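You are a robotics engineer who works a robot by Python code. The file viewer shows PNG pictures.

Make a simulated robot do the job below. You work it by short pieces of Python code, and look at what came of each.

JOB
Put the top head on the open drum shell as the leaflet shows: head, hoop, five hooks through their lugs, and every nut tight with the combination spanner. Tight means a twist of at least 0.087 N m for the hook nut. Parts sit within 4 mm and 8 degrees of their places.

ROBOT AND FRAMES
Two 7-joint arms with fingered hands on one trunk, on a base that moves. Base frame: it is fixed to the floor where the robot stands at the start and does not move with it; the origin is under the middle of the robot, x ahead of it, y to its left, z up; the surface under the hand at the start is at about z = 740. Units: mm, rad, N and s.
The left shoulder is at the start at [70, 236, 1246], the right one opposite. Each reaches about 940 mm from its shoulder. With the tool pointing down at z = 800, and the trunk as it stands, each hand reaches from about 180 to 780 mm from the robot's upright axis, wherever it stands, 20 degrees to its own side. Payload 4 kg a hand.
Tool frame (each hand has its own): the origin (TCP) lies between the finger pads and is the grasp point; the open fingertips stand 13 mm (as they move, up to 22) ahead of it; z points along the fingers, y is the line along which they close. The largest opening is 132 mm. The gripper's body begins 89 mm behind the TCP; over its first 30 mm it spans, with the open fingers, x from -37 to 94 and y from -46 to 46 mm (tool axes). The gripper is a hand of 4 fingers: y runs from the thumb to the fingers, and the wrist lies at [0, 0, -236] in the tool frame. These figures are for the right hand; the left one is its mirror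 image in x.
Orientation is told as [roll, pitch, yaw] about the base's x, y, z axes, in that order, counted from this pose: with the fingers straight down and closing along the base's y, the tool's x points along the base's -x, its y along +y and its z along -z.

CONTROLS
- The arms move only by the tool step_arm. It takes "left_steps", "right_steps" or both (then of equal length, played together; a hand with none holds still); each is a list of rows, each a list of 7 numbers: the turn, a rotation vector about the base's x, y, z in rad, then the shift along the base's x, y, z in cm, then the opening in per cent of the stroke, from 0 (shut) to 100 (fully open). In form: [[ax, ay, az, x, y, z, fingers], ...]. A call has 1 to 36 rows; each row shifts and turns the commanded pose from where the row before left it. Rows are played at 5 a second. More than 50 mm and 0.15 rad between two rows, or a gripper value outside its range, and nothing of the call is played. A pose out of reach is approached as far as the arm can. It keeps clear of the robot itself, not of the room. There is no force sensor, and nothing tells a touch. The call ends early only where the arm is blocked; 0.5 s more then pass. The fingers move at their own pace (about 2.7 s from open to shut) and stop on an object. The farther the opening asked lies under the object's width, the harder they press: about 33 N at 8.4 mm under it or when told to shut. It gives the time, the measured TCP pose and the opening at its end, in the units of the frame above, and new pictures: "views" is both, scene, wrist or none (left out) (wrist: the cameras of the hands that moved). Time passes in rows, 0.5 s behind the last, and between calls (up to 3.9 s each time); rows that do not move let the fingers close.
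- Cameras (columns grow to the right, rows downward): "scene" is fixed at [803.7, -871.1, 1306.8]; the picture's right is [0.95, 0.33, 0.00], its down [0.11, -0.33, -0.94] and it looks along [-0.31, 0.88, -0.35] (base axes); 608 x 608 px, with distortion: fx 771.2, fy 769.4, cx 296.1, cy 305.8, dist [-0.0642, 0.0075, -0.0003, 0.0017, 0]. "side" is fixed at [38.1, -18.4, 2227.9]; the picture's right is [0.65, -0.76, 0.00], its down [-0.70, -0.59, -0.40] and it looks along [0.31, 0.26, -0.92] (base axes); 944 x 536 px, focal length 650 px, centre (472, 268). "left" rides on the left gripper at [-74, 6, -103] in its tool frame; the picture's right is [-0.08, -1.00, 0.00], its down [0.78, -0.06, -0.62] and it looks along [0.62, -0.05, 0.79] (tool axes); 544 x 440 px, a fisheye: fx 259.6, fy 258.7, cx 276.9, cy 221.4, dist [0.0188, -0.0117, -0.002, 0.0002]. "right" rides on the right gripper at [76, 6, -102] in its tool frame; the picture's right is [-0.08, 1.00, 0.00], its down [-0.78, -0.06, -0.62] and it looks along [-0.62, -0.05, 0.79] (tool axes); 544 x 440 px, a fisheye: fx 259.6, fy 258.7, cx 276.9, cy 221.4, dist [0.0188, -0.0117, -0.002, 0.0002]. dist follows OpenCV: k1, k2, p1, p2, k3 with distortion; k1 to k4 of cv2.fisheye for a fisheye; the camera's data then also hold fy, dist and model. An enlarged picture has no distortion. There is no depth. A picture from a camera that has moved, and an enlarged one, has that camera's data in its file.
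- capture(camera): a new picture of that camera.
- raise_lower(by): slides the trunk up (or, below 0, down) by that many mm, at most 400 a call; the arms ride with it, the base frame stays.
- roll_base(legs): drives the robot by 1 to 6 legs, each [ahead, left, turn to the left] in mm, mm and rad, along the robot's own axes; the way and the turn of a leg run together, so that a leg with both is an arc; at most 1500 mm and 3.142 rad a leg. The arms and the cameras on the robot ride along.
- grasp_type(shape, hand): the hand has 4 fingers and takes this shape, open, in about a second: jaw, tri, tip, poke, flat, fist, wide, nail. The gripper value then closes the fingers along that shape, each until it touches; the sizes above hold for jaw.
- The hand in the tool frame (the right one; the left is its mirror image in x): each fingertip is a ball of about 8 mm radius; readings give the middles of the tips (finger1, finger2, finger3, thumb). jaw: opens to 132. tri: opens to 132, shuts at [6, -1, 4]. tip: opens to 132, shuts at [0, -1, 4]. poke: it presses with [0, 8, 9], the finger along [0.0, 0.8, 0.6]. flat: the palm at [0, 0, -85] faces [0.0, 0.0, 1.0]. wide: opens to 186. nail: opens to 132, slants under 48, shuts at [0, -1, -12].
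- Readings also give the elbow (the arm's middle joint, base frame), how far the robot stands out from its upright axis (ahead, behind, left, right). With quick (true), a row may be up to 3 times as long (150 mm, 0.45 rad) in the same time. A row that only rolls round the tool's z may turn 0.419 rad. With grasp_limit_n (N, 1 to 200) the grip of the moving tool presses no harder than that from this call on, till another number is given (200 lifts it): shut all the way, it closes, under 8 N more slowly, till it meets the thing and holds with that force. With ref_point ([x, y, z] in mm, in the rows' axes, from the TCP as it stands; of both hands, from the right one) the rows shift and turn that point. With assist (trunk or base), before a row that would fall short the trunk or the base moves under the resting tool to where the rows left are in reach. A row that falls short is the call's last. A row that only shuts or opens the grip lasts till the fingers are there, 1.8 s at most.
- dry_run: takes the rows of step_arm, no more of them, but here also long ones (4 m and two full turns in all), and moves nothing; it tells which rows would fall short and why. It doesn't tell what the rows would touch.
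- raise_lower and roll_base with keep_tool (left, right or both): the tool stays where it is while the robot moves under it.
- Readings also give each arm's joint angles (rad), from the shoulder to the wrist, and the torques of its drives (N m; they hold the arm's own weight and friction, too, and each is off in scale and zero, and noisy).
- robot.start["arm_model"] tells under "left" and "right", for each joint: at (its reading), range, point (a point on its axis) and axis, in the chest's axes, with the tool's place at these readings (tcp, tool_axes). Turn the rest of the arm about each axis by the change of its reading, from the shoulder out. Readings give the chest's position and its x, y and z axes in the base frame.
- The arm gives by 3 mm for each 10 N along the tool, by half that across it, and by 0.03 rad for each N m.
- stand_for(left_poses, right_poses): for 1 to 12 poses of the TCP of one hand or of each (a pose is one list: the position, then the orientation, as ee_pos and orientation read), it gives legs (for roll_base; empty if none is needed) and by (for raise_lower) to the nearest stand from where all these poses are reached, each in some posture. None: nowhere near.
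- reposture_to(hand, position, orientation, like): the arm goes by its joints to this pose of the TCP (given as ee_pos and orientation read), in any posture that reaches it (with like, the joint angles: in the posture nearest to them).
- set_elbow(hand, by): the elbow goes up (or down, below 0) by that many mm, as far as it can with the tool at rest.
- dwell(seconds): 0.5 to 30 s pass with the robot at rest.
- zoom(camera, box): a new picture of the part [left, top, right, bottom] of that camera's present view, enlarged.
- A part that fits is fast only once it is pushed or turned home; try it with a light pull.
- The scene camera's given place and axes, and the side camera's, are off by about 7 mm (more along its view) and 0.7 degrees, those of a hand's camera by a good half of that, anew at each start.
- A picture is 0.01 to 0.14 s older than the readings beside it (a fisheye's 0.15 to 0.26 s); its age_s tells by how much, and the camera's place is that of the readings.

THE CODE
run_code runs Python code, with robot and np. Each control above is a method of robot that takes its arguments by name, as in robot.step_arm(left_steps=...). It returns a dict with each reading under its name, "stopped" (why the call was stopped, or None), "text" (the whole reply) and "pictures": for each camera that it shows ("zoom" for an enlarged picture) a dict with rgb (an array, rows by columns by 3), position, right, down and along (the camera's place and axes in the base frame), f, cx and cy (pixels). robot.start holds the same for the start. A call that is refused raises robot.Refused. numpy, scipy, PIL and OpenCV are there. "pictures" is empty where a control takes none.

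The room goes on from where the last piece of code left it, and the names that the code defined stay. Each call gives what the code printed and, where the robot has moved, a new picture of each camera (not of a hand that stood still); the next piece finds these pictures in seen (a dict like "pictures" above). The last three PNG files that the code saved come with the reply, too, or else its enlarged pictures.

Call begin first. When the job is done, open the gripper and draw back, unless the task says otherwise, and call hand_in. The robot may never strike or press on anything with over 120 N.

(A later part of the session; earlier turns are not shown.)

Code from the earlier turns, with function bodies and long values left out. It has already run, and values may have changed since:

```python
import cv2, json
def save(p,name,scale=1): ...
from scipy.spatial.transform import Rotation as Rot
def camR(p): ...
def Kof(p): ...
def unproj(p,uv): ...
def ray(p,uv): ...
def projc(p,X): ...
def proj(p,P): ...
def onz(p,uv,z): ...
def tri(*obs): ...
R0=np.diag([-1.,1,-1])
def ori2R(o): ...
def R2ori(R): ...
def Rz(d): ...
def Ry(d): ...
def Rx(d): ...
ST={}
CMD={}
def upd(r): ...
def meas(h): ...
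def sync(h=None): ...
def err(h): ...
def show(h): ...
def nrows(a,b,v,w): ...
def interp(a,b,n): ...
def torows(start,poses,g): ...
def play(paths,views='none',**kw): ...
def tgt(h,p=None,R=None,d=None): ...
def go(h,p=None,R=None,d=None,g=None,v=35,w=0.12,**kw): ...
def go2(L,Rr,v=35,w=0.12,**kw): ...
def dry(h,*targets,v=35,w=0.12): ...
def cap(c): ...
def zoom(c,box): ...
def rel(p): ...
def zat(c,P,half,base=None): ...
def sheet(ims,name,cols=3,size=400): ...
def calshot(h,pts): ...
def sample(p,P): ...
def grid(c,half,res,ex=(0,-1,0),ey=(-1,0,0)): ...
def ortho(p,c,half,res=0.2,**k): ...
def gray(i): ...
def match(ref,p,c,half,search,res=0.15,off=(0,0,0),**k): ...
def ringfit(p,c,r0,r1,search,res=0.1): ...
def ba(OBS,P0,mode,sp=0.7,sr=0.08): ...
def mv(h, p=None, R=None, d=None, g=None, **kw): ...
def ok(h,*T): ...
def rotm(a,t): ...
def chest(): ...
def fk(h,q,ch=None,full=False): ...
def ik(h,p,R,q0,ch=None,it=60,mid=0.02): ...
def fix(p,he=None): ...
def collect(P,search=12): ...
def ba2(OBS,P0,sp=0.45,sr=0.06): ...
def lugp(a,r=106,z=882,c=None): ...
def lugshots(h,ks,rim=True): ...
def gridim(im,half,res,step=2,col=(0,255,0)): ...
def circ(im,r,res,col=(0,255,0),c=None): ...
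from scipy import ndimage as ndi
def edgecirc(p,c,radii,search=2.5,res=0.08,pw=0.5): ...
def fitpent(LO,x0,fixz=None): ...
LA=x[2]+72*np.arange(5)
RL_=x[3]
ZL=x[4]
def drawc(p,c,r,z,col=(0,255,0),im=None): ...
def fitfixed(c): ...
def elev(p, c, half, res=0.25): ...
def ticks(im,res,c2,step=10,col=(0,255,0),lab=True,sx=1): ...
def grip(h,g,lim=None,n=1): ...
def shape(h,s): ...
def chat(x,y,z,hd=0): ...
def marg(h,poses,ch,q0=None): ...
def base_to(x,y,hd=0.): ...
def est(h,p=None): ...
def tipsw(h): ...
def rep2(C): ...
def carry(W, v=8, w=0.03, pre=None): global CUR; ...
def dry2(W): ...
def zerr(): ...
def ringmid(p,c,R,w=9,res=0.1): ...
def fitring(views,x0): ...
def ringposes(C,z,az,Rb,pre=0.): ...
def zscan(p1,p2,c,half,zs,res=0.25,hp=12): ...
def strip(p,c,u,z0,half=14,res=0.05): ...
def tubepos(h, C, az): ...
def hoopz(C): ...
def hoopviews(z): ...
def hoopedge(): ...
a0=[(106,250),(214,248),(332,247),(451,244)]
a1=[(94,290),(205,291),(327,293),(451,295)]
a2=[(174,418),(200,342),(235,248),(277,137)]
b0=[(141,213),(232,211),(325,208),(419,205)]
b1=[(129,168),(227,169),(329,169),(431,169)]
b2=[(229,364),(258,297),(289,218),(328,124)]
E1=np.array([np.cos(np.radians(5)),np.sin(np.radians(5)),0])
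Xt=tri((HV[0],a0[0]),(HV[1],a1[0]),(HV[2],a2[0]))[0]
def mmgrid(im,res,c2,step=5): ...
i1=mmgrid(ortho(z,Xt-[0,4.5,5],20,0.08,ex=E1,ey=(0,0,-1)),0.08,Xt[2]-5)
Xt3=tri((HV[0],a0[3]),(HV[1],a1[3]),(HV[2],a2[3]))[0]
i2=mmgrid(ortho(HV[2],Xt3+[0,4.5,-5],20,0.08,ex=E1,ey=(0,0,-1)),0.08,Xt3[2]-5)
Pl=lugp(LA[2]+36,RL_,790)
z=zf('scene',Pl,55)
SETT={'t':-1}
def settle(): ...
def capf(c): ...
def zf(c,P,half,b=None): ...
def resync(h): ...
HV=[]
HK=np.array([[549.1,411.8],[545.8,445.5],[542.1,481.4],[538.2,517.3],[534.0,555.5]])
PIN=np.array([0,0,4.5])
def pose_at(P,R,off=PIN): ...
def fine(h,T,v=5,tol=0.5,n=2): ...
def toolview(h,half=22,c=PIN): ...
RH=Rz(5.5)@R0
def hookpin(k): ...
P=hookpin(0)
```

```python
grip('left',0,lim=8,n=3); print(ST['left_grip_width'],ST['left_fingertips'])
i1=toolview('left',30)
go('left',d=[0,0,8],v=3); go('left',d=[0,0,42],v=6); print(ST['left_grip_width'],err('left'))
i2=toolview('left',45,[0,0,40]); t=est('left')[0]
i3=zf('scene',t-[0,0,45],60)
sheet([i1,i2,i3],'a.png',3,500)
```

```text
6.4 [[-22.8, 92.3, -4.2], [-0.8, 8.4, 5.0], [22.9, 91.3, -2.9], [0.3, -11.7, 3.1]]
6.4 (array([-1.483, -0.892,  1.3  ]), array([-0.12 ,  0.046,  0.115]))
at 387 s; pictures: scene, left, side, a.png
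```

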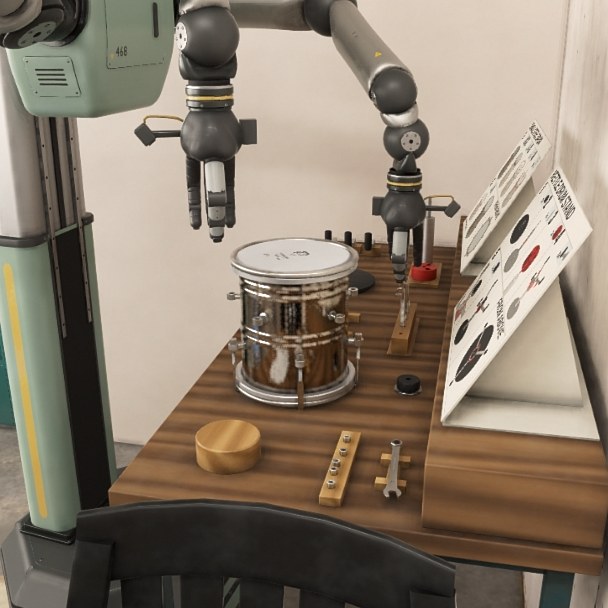

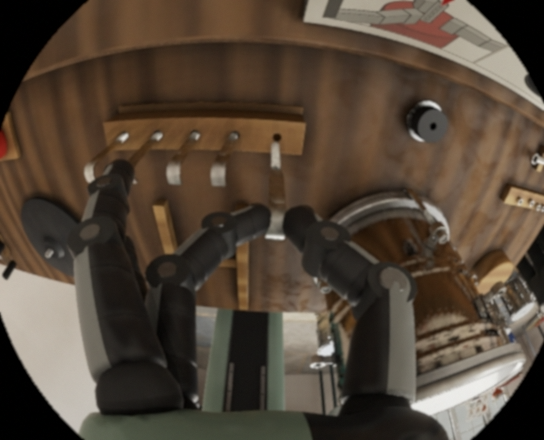

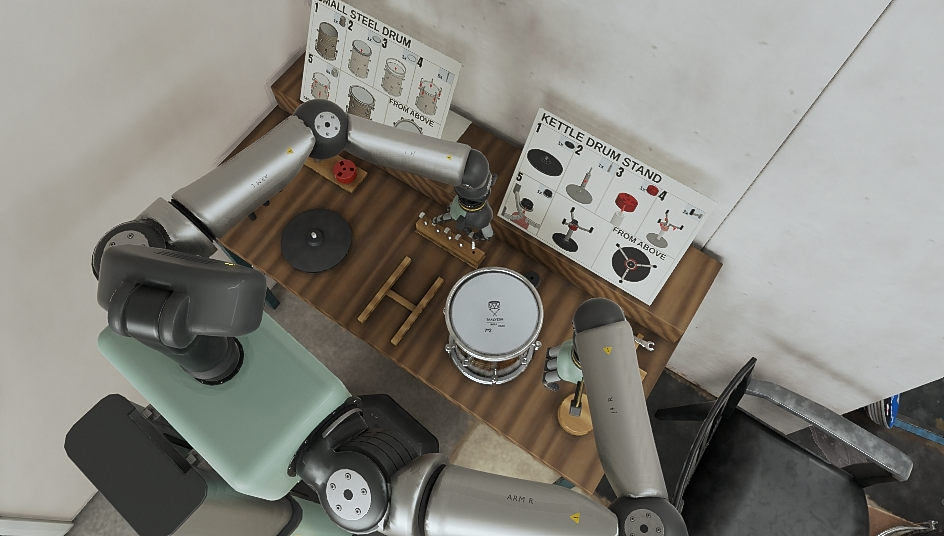

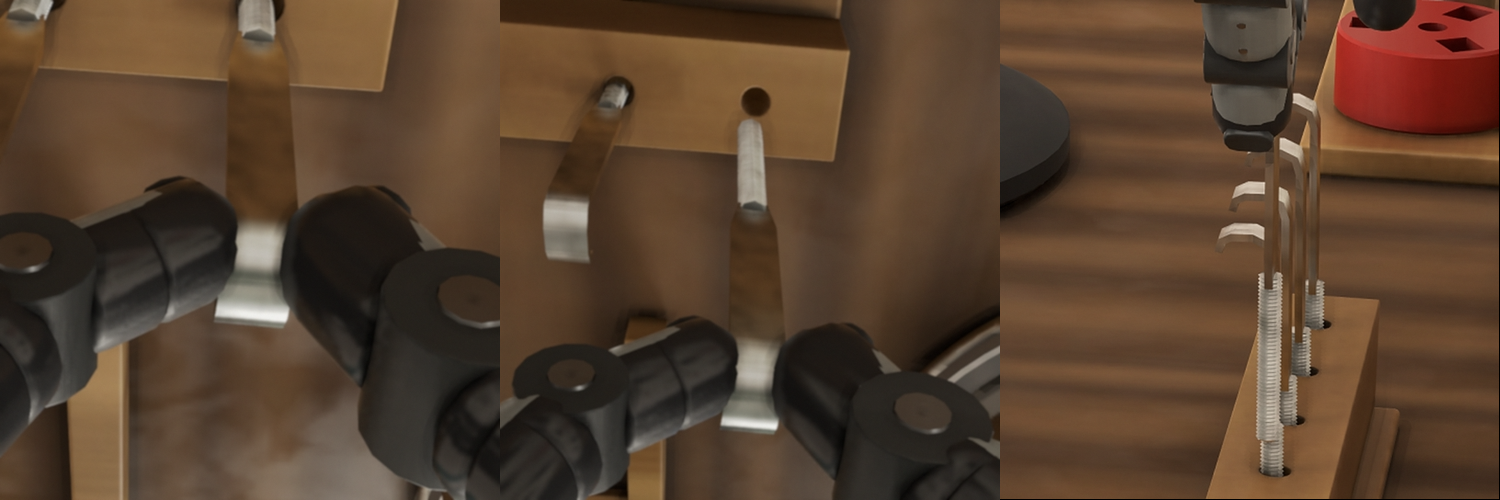

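```python
go('left',d=[0,0,110],v=20); mv('left',[555,370,1000],Rz(20)@R0,v=15)
def rodtip(h='left',guess=(-2,0,96.),vis=None):
    settle(); t,R=est(h); g=np.array(guess,float); v=zf(h,t+R@(g-[0,0,10]),22)
    c=t+R@g; res=0.05
    im=ortho(v,c,(10,10),res,ex=R[:,1],ey=R[:,0]); s=ndi.gaussian_filter(im[...,2].astype(float),3)
    th=(np.percentile(s,15)+np.percentile(s[-60:],90))/2
    lab,n=ndi.label(s>th); ids=[i for i in np.unique(lab[-5]) if i]; k=max(ids,key=lambda i:(lab==i).sum()); m=lab==k
    rows=np.where(m.any(1))[0]; r0=rows[0]; cols=np.where(m[r0+50:r0+90].any(0))[0]
    yc=np.mean([np.where(m[r])[0].mean() for r in range(r0+50,min(r0+90,400))])
    tip=g+[(r0-200)*res+2.7,(yc-200)*res,0]
    im=circ(im,[2.85],res,c=(yc,r0+2.7/res))
    return tip,im
tip,im=rodtip(); print(tip)
t,R=est('left'); P=t+R@tip; z=zf('scene',P+[0,0,35],55)
save(np.hstack([cv2.resize(im,(917,917))[:, 200:700],ticks(elev(z,P+[0,0,35],(25,55),0.12),0.12,35)]),'a.png')
```

```text
[-9.3  0.  96. ]
at 391 s; pictures: scene, left, side, a.png
```

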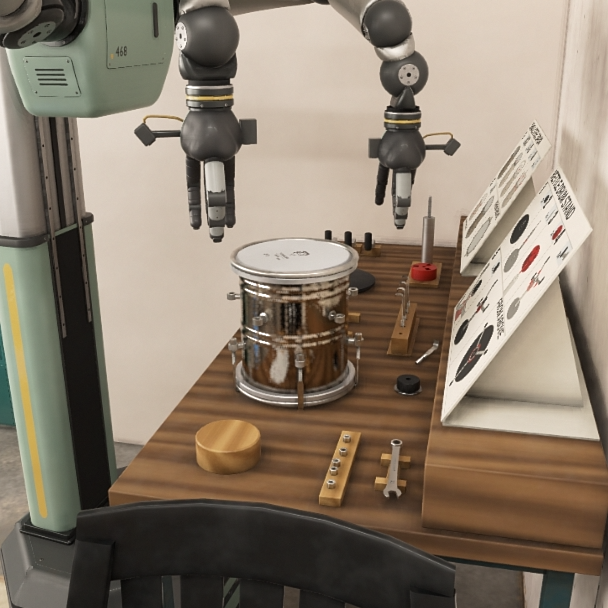

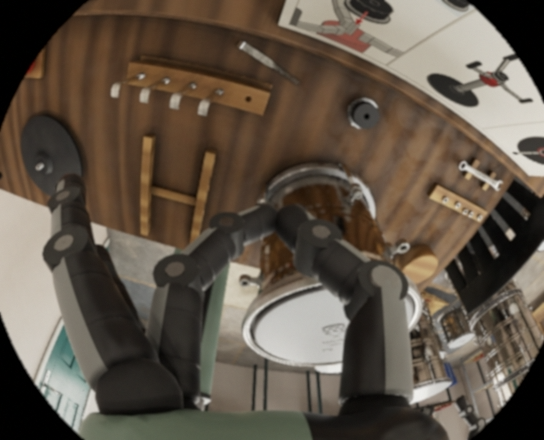

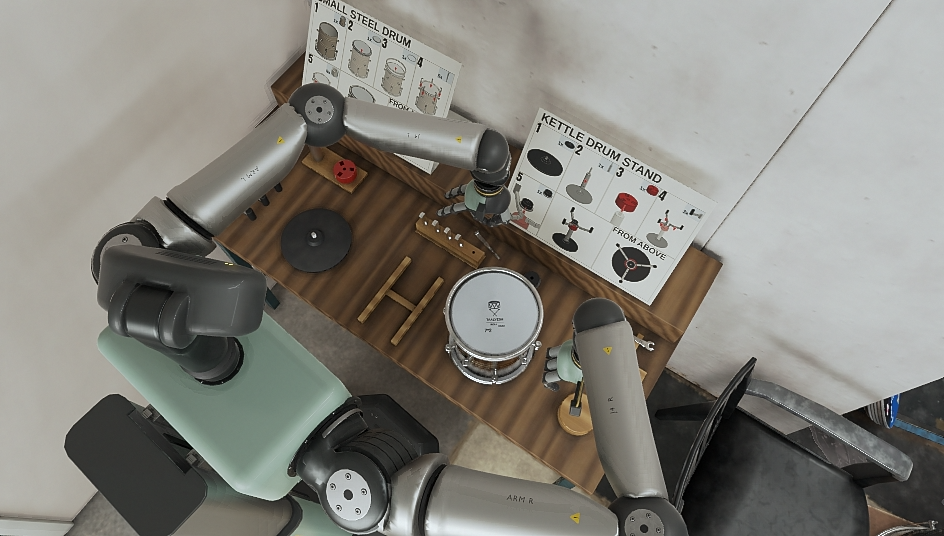

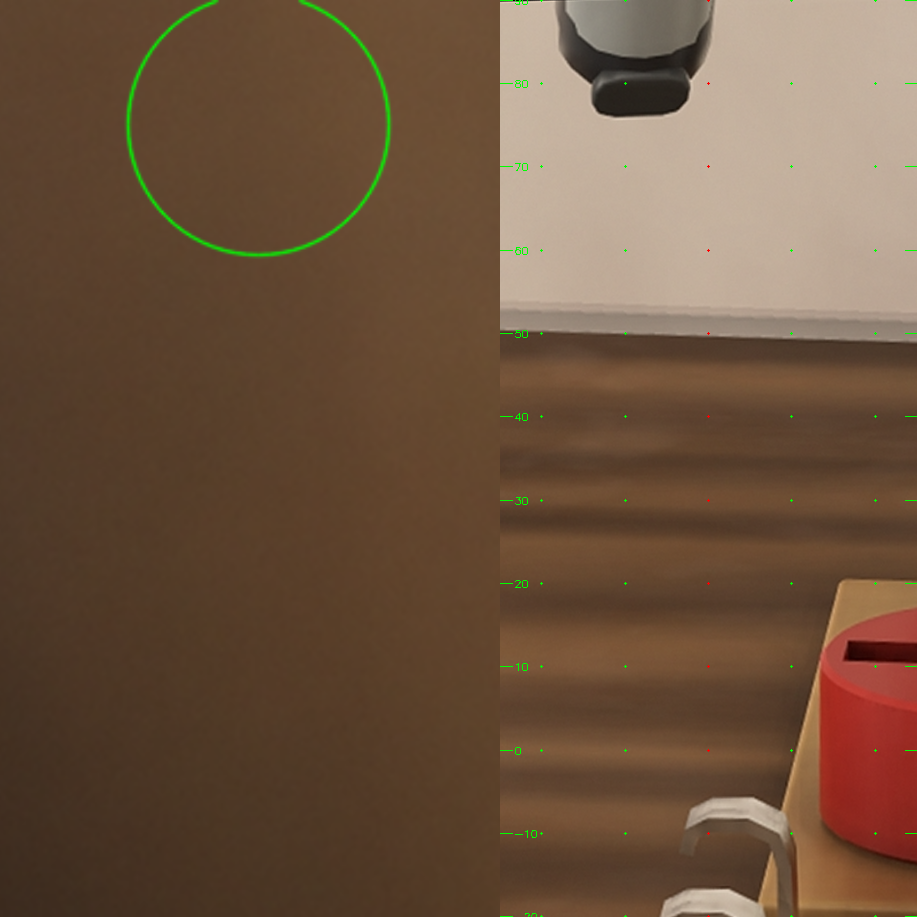

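```python
grip('left',14,n=2)
mv('left',[540,400,930],Rz(5)@R0); FV=[zf('left',[605,400,745],65)]
mv('left',[560,420,930],Rz(60)@R0); FV.append(zf('left',[605,400,745],65))
FV.append(zf('scene',[605,400,745],50)); FV.append(zf('side',[605,400,745],60))
sheet([ticks(ortho(FV[0],[605,400,745],60,0.2),0.2,0,lab=False),ticks(ortho(FV[1],[605,400,745],60,0.2),0.2,0,lab=False),FV[2]],'a.png',3,520)
```

```text
at 396 s; pictures: scene, left, side, a.png
```

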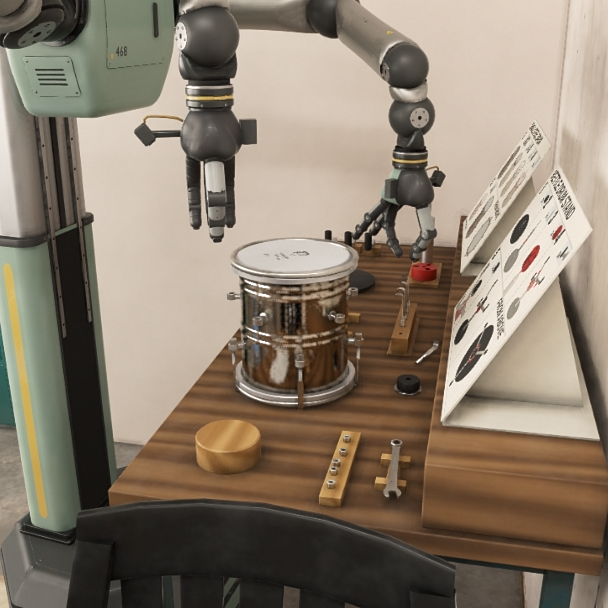

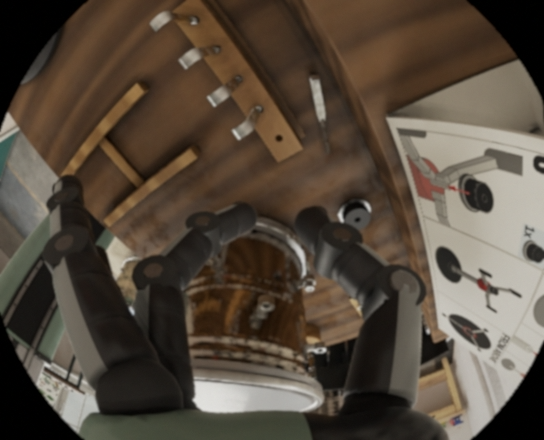

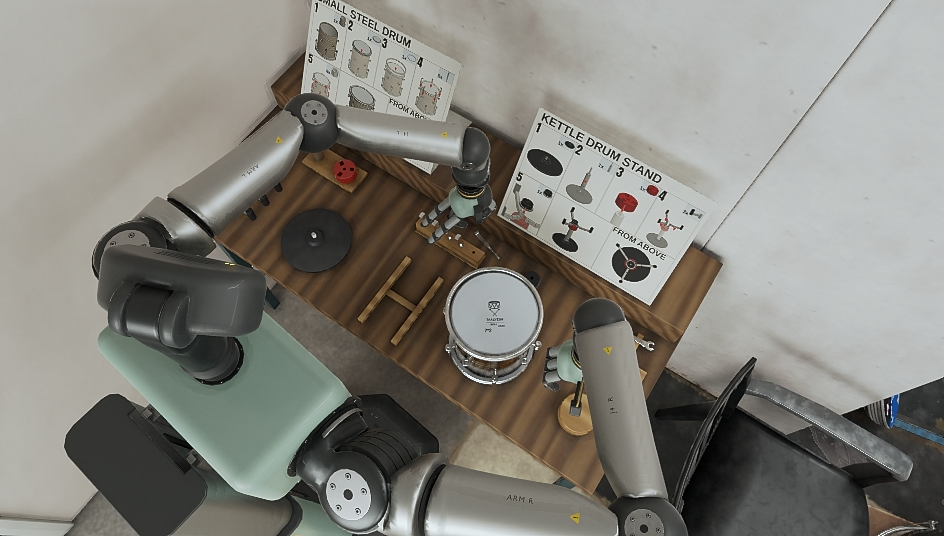

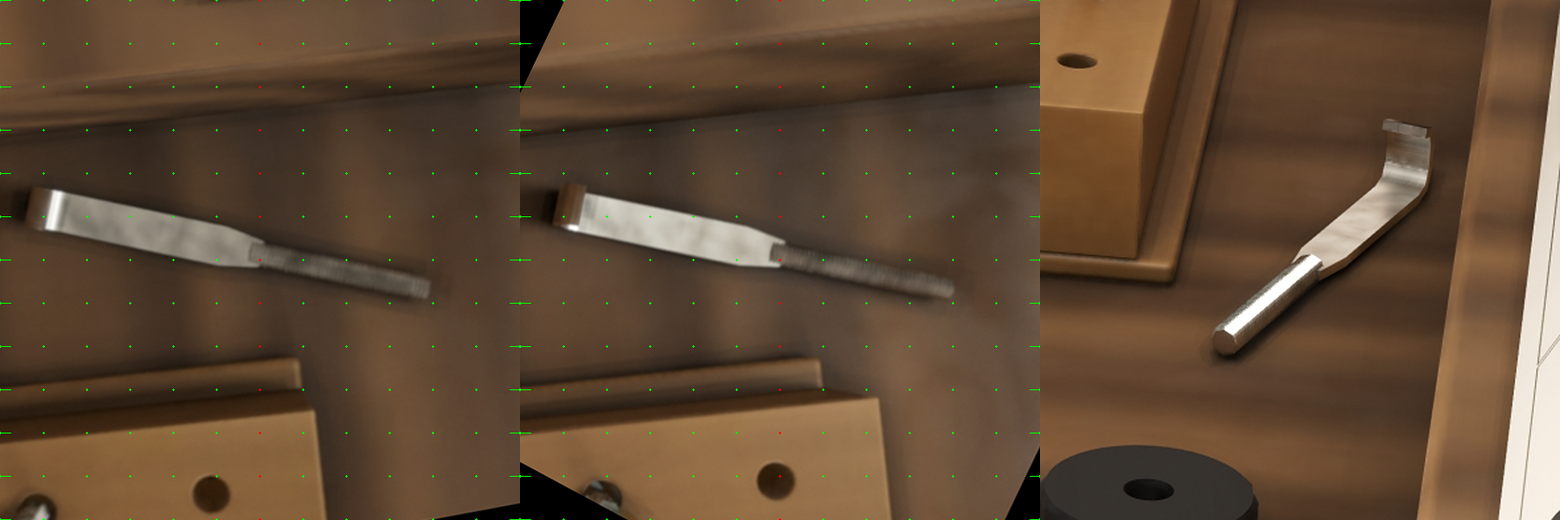

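```python
P=hookpin(1)
mv('left',*pose_at(P+[0,0,60],RH)); resync('left')
print(fine('left',pose_at(P+[0,0,15],RH),v=10)); print(fine('left',pose_at(P,RH),v=4))
ims=[toolview('left',16)]
t0=ST['time_s']; grip('left',0,lim=3,n=3); print(ST['time_s']-t0,ST['left_grip_width'],ST['left_fingertips'][1::2]); ims.append(toolview('left',16))
go('left',d=[0,0,12],v=3); ims.append(toolview('left',16)); print(ST['left_grip_width'])
for i in range(3):
    upd(robot.dwell(seconds=4)); print(ST['left_grip_width'],ST['left_fingertips'][1::2]); ims.append(toolview('left',16))
sheet(ims,'a.png',3,400)
```

```text
[-0.941  0.063 -0.662]
[-0.149 -0.336 -0.007]
1.599999999999966 3.7 [[-0.6, 10.0, 5.6], [-0.4, -12.7, 4.3]]
3.2
3.2 [[-0.6, 10.0, 5.6], [-0.4, -12.7, 4.3]]
3.2 [[-0.6, 10.0, 5.6], [-0.4, -12.7, 4.3]]
3.2 [[-0.6, 10.0, 5.6], [-0.4, -12.7, 4.3]]
at 422 s; pictures: scene, left, side, a.png
```

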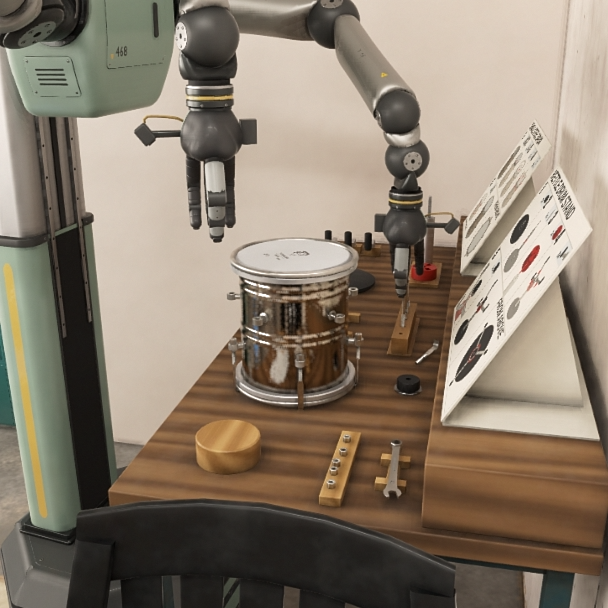

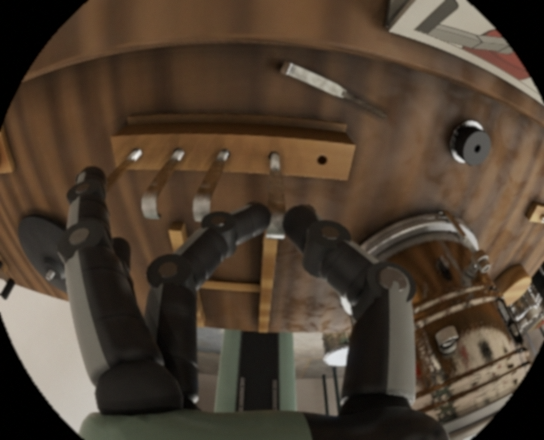

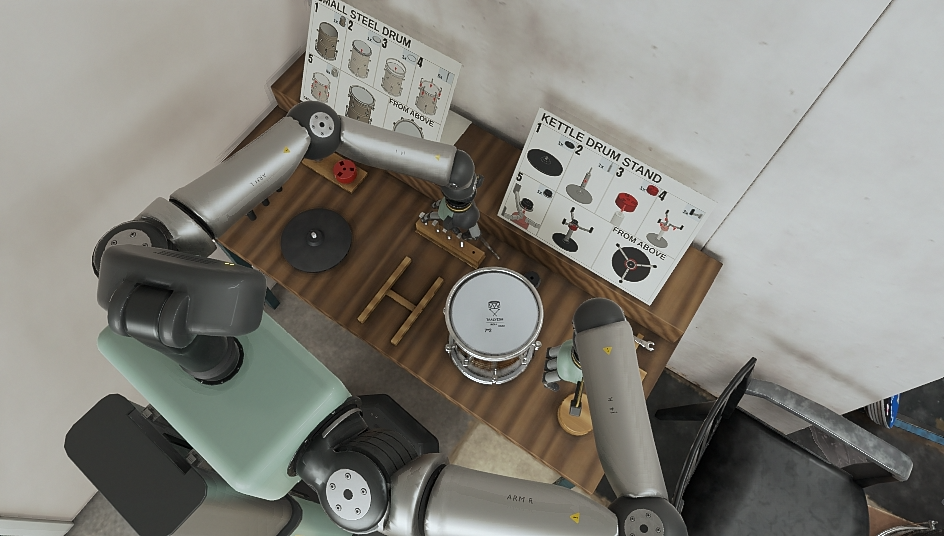

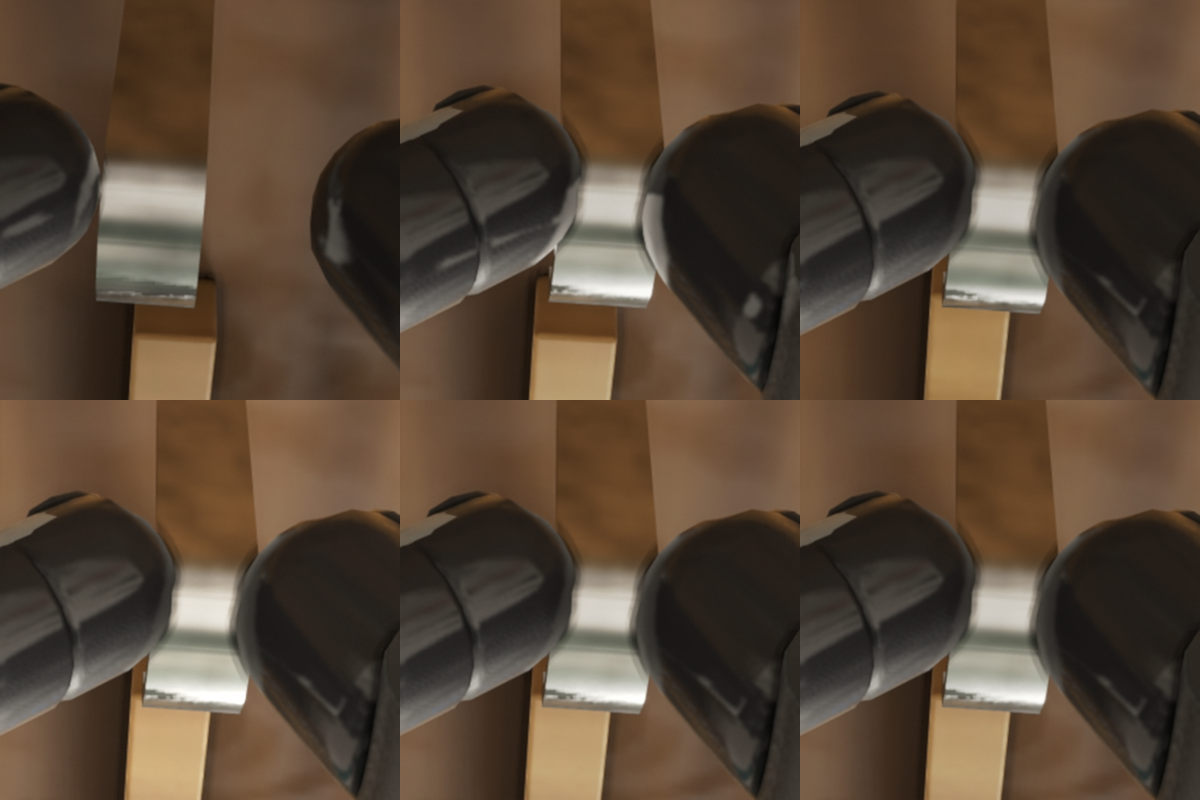

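```python
ims=[toolview('left',16)]
p0=CMD['left'][0].copy()
for i in range(3):
    play({'left':[(p0+[0,0,14],RH),(p0,RH),(p0+[0,0,14],RH),(p0,RH)]})
print(ST['left_grip_width']); ims.append(toolview('left',16))
go('left',p0+[0,0,14],v=5)
ax=p0+2*E1+[0,0,14]
def rotabout(T,c,Rr): return (c+Rr@(T[0]-c),Rr@T[1])
T0=CMD['left']
for a in[-20,20,0]:
    go('left',*rotabout(T0,ax,Rz(a)),w=0.12); print(ST['left_grip_width']); ims.append(toolview('left',16))
upd(robot.dwell(seconds=10)); ims.append(toolview('left',16)); print(ST['left_grip_width'],ST['left_fingertips'][1::2])
sheet(ims,'a.png',3,400)
```

```text
3.2
3.3
3.3
3.0
4.9 [[-0.3, 9.0, 5.3], [0.8, -12.9, 2.8]]
at 443 s; pictures: scene, left, side, a.png
```

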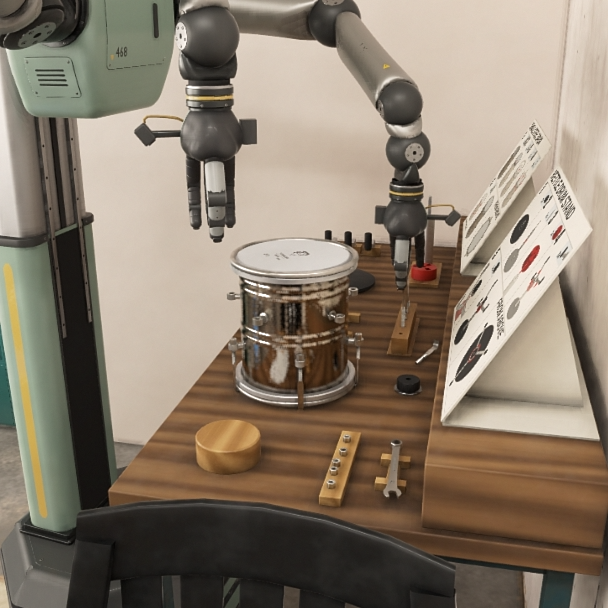

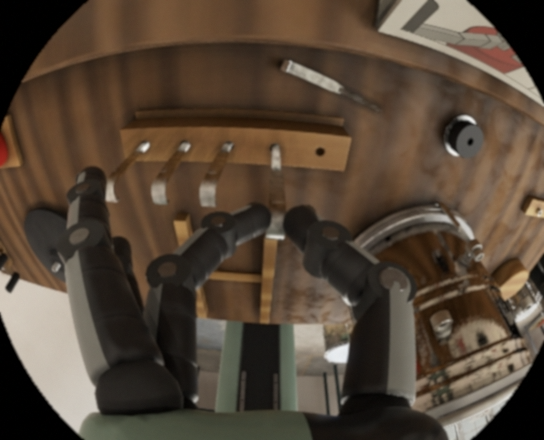

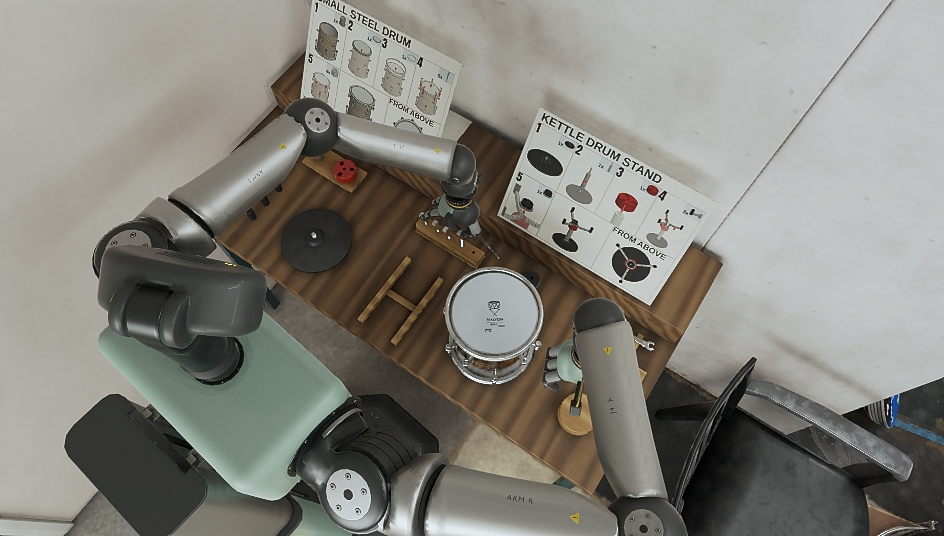

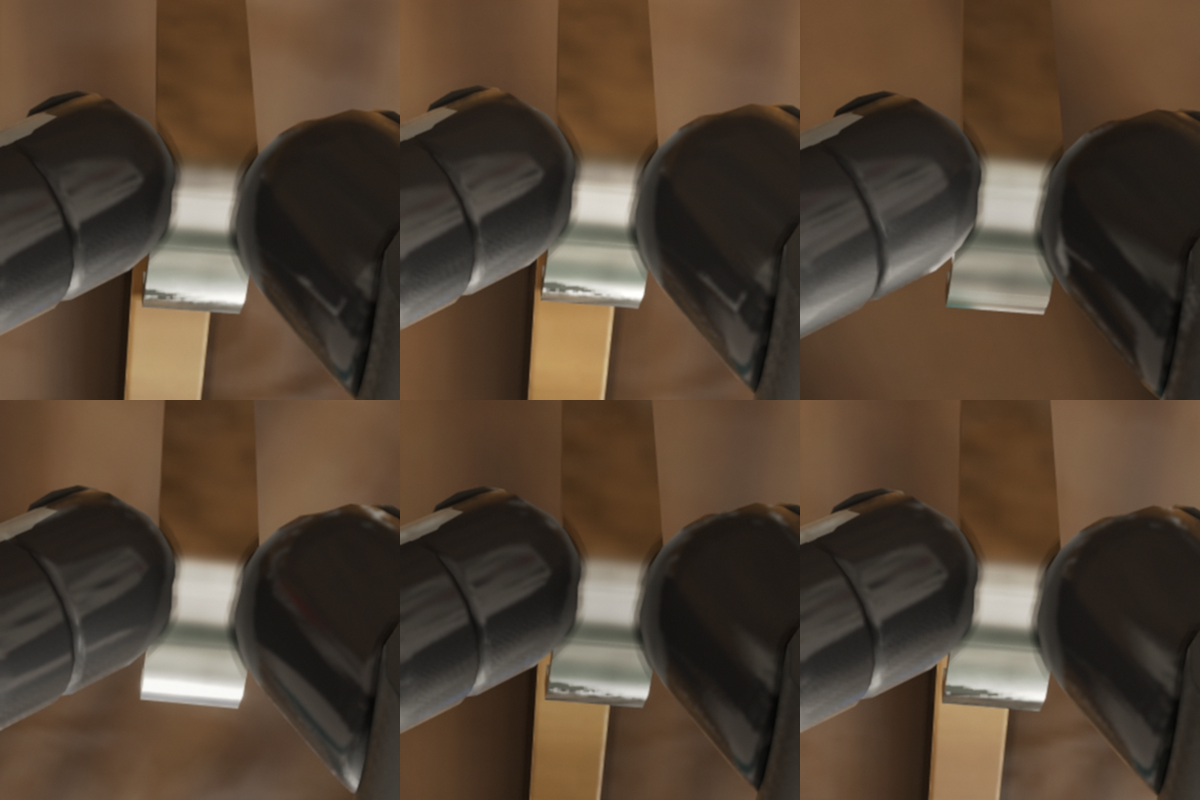

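```python
go('left',*rotabout(T0,ax,Rz(47)),w=0.08); go('left',*rotabout(T0,ax,Rz(95)),w=0.08); settle()
t,R=est('left'); z=zf('scene',t-[0,0,10],28); print(t,ST['left_fingertips'][1::2],ST['left_grip_width'])
z2=zf('scene',t-[0,0,45],55)
save(np.hstack([ticks(elev(z,t-[0,0,10],(25,25),0.06),0.06,t[2]-10,5),ticks(elev(z2,t-[0,0,45],(20,50),0.12),0.12,t[2]-45)[:835][:835]][:1]),'a.png')
save(ticks(elev(z2,t-[0,0,45],(20,50),0.12),0.12,t[2]-45),'b.png')
```

```text
[552.565 443.82  867.29 ] [[-0.3, 9.0, 5.3], [0.8, -12.9, 2.8]] 5.0
at 449 s; pictures: scene, left, side, a.png, b.png
```

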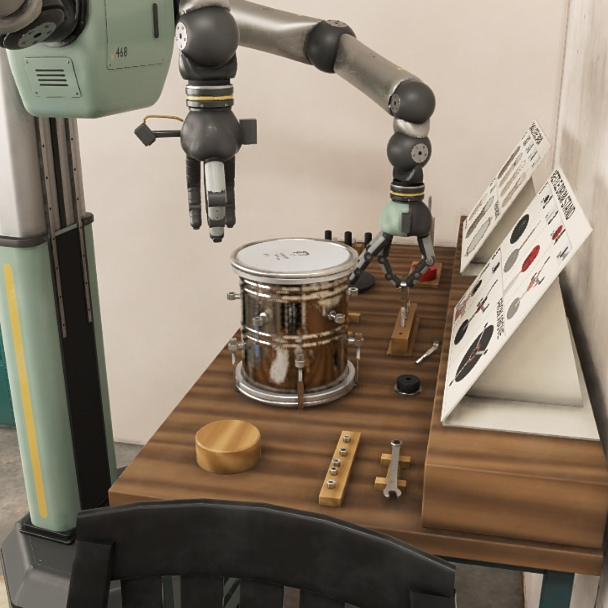

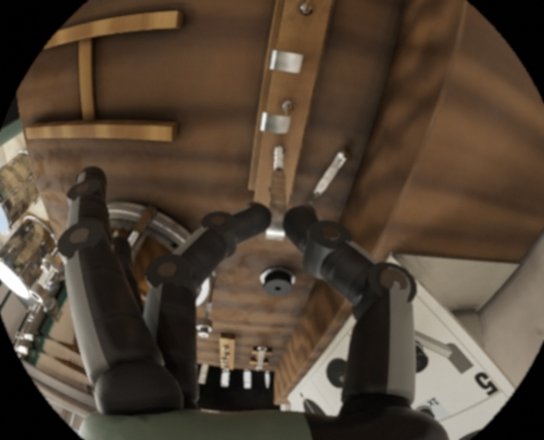

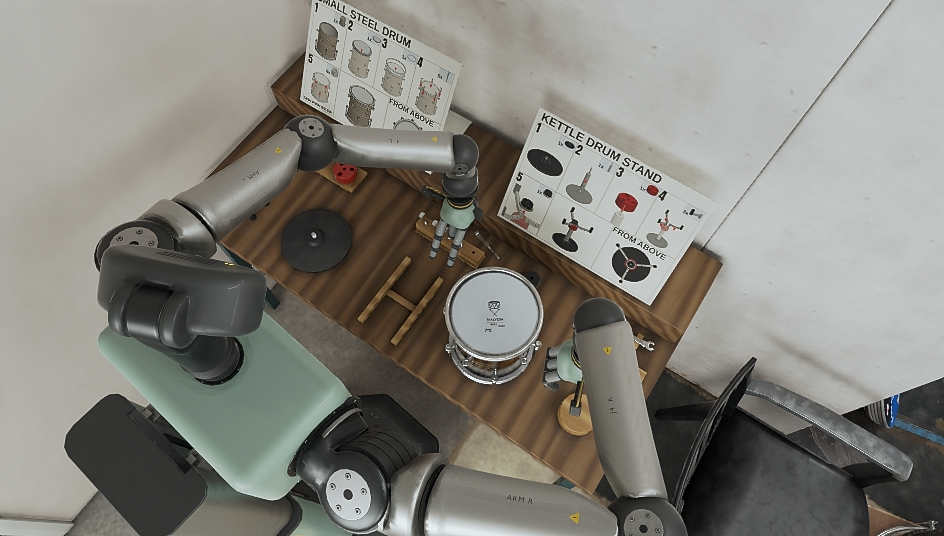

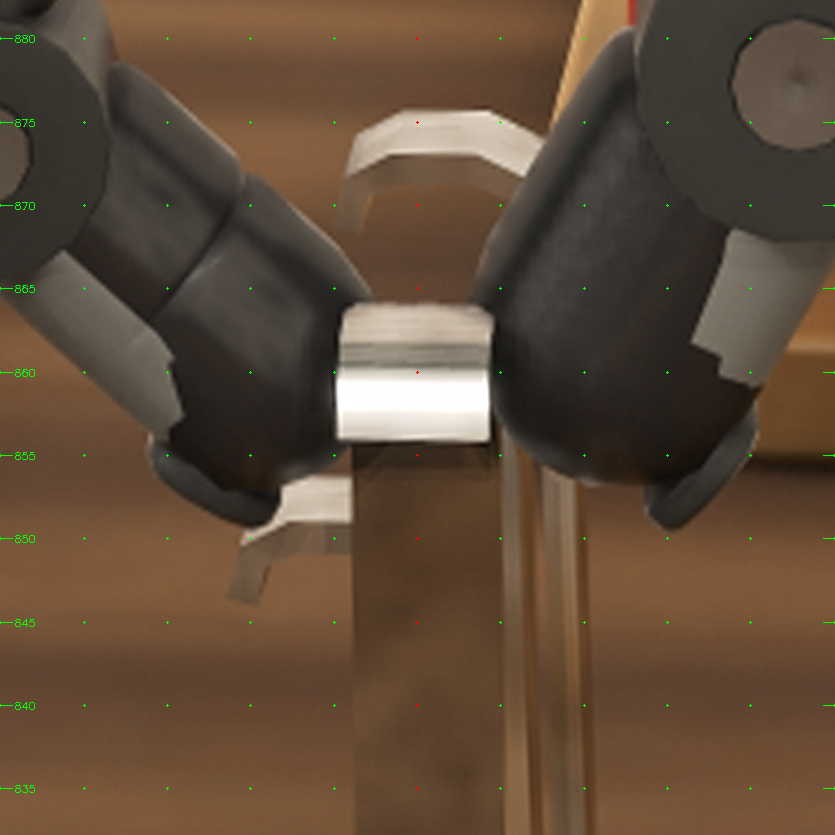

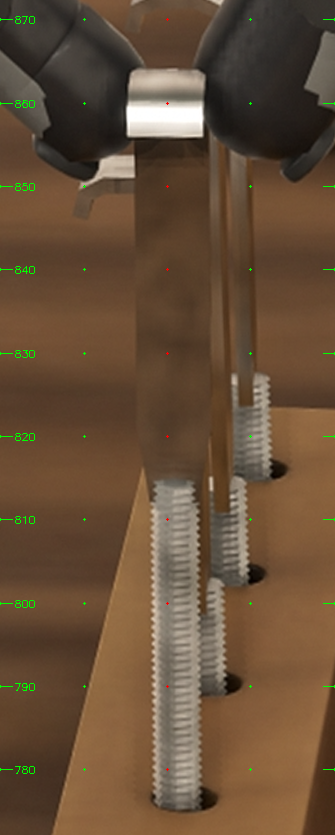

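```python
go('left',*rotabout(T0,ax,Rz(36.5)),w=0.08)
go('left',d=[0,0,12],v=3)
ims=[];
for i in range(3):
    ims.append(toolview('left',40,[0,0,40])); print(ST['left_grip_width'],ST['left_fingertips'][1::2]); upd(robot.dwell(seconds=5))
tip,im=rodtip(); print(tip)
t,R=est('left'); P=t+R@tip; z=zf('scene',P+[0,0,35],55)
sheet(ims+[im],'a.png',4,380); save(ticks(elev(z,P+[0,0,35],(25,55),0.12),0.12,35),'b.png',0.7)
```

```text
5.0 [[-0.3, 9.0, 5.3], [0.8, -12.9, 2.8]]
5.0 [[-0.3, 9.0, 5.3], [0.8, -12.9, 2.8]]
5.0 [[-0.3, 9.0, 5.3], [0.8, -12.9, 2.8]]
[-3.2   -0.529 96.   ]
at 470 s; pictures: scene, left, side, a.png, b.png
```

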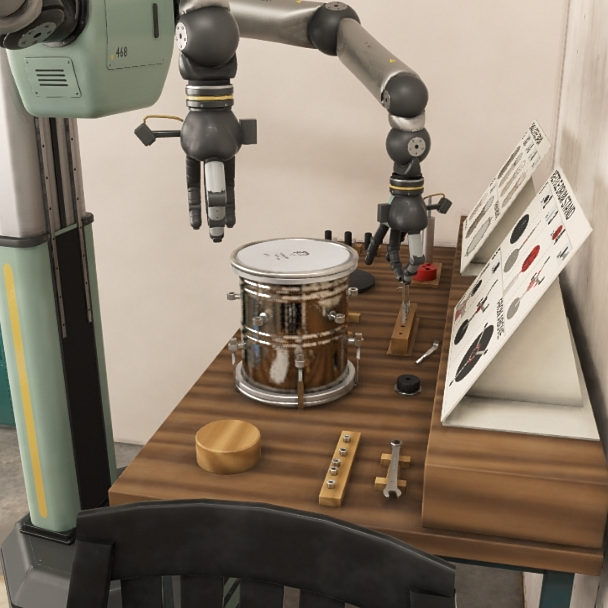

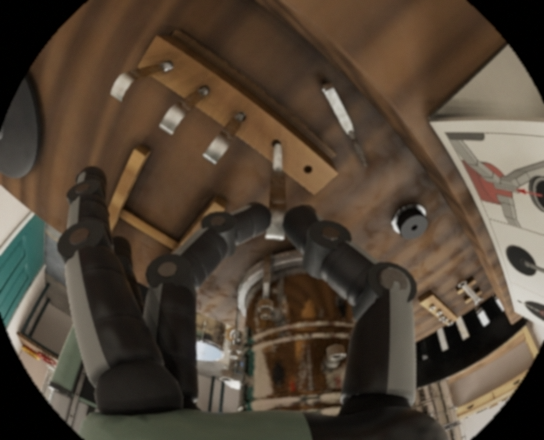

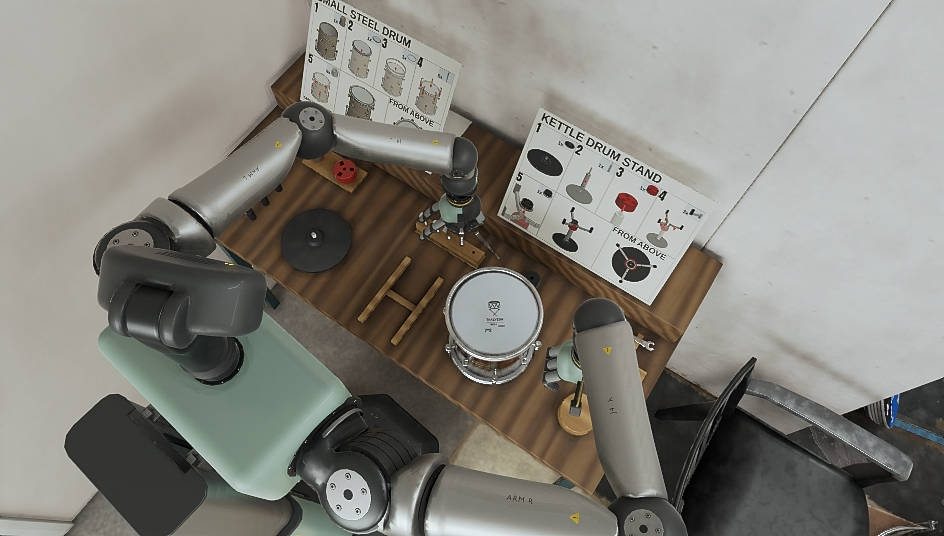

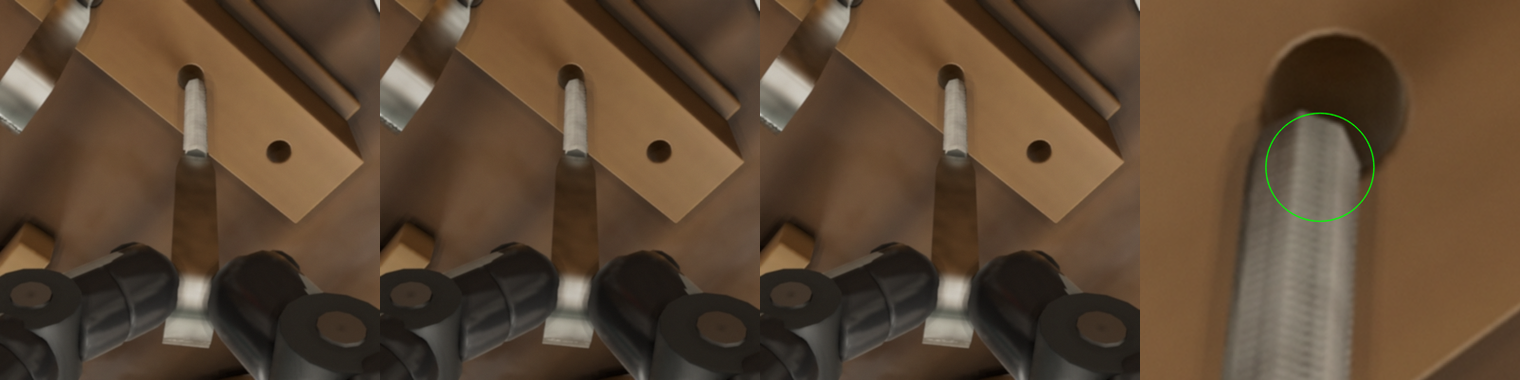

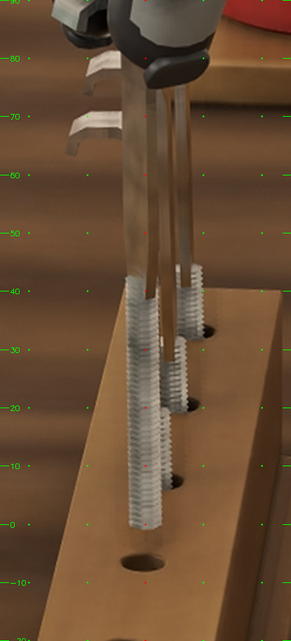

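```python
def smooth(h,T,v=12,w=0.06):
    a=CMD[h]; n=int(np.ceil(nrows(a,T,v,w)*1.35))+1; rv=Rot.from_matrix(T[1]@a[1].T).as_rotvec()
    s=np.arange(1,n+1)/n; s=0.5*s+0.5*(0.5-0.5*np.cos(np.pi*s))
    return play({h:[(a[0]+(T[0]-a[0])*x,Rot.from_rotvec(rv*x).as_matrix()@a[1]) for x in s]})
def hookpose(k,tip,z,r=None,dxy=(0,0)):
    R=Rz(LA[k])@R0; P=lugp(LA[k],RL_ if r is None else r,z)+[dxy[0],dxy[1],0]
    return pose_at(P,R,tip)
def lugerr(k,tip,h='left'):
    settle(); t,R=est(h); L=lugp(LA[k],RL_,ZL); v=zf(h,L+[0,0,5],22)
    q,s=edgecirc(v,L,[5.25,7.95],search=2.5)
    im=circ(ortho(v,q,14,0.07),[5.25,7.95],0.07); P=t+R@tip
    Pp=onz(v,proj(v,P),ZL)[0]; im=circ(im,[2.7],0.07,(255,0,0),c=(200-(Pp[1]-q[1])/0.07,200-(Pp[0]-q[0])/0.07))
    return q-P,q-L,im
smooth('left',tgt('left',d=[0,0,120])); print(ST['left_grip_width'])
smooth('left',hookpose(3,tip,903,130)); tip,i1=rodtip(guess=tip); print(tip,ST['left_grip_width'])
resync('left'); smooth('left',hookpose(3,tip,900,109),v=5)
e,dl,i2=lugerr(3,tip); print(e,dl)
z=zf('scene',lugp(LA[3],RL_,925),60); sheet([i1,i2,z],'a.png',3,450)
```

```text
0.9
[-4.    -5.536 96.   ] 2.2
[ -3.088  -1.674 -11.678] [-0.7   0.18  0.  ]
at 480 s; pictures: scene, left, side, a.png
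```

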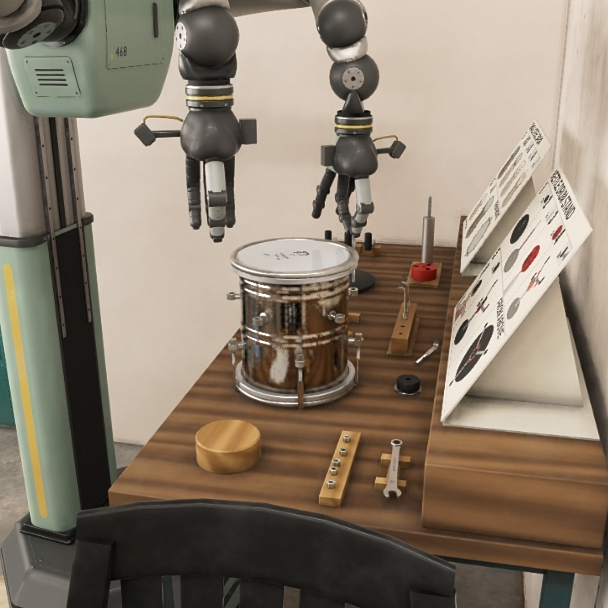

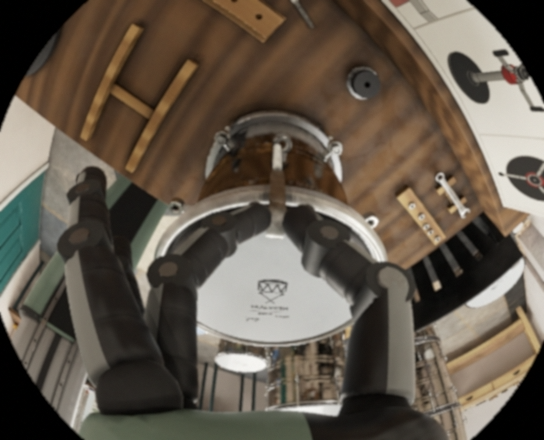

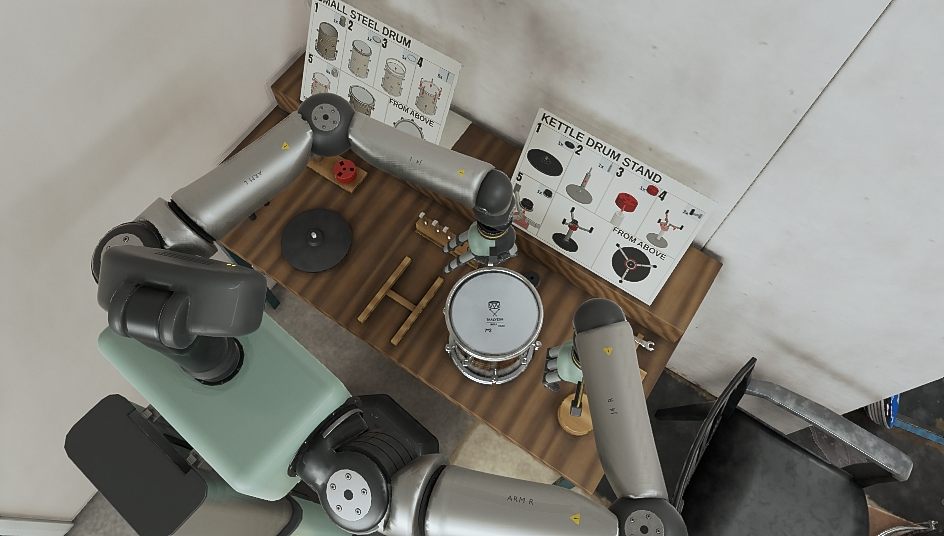

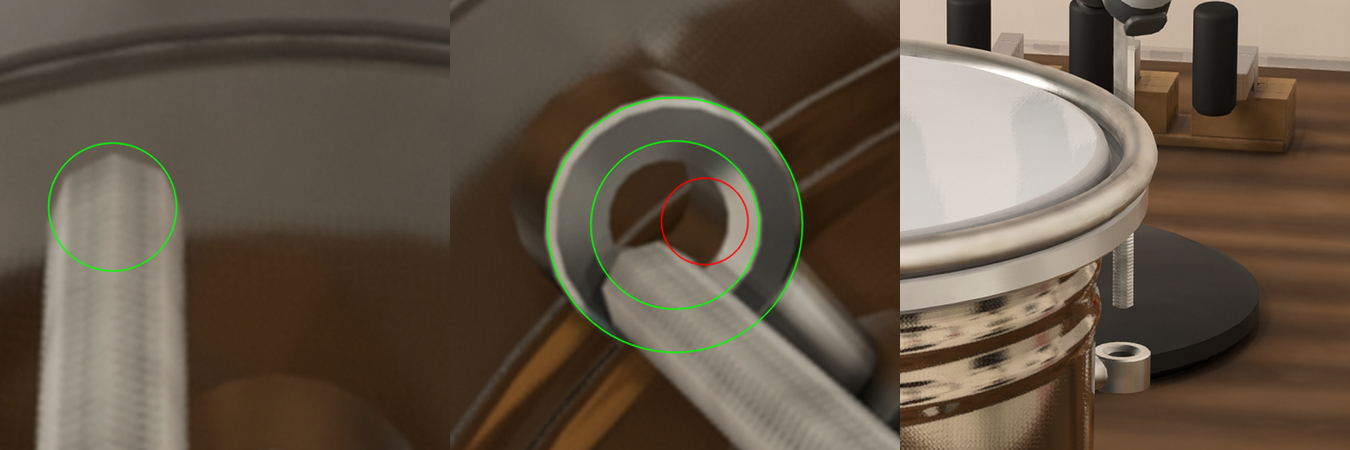

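```python
print(ST['time_s'],ST['left_grip_width'],ST['left_fingertips'][1::2])
ims=[toolview('left',16)]
for i in range(3):
    t,R=est('left'); v=zf('left',t+R@tip,22); ims.append(ticks(ortho(v,t+R@np.array([-3,0,96.]),12,0.06,ex=R[:,1],ey=R[:,0]),0.06,0,2,lab=False))
    print(ST['time_s'],ST['left_grip_width']); SETT['t']=-1
sheet(ims,'a.png',4,380)
```

```text
480.0 3.9 [[0.5, 10.1, 5.8], [0.1, -13.4, 4.0]]
480.0 3.9
480.5 4.1
481.0 4.1
at 481 s; pictures: scene, side, a.png
```

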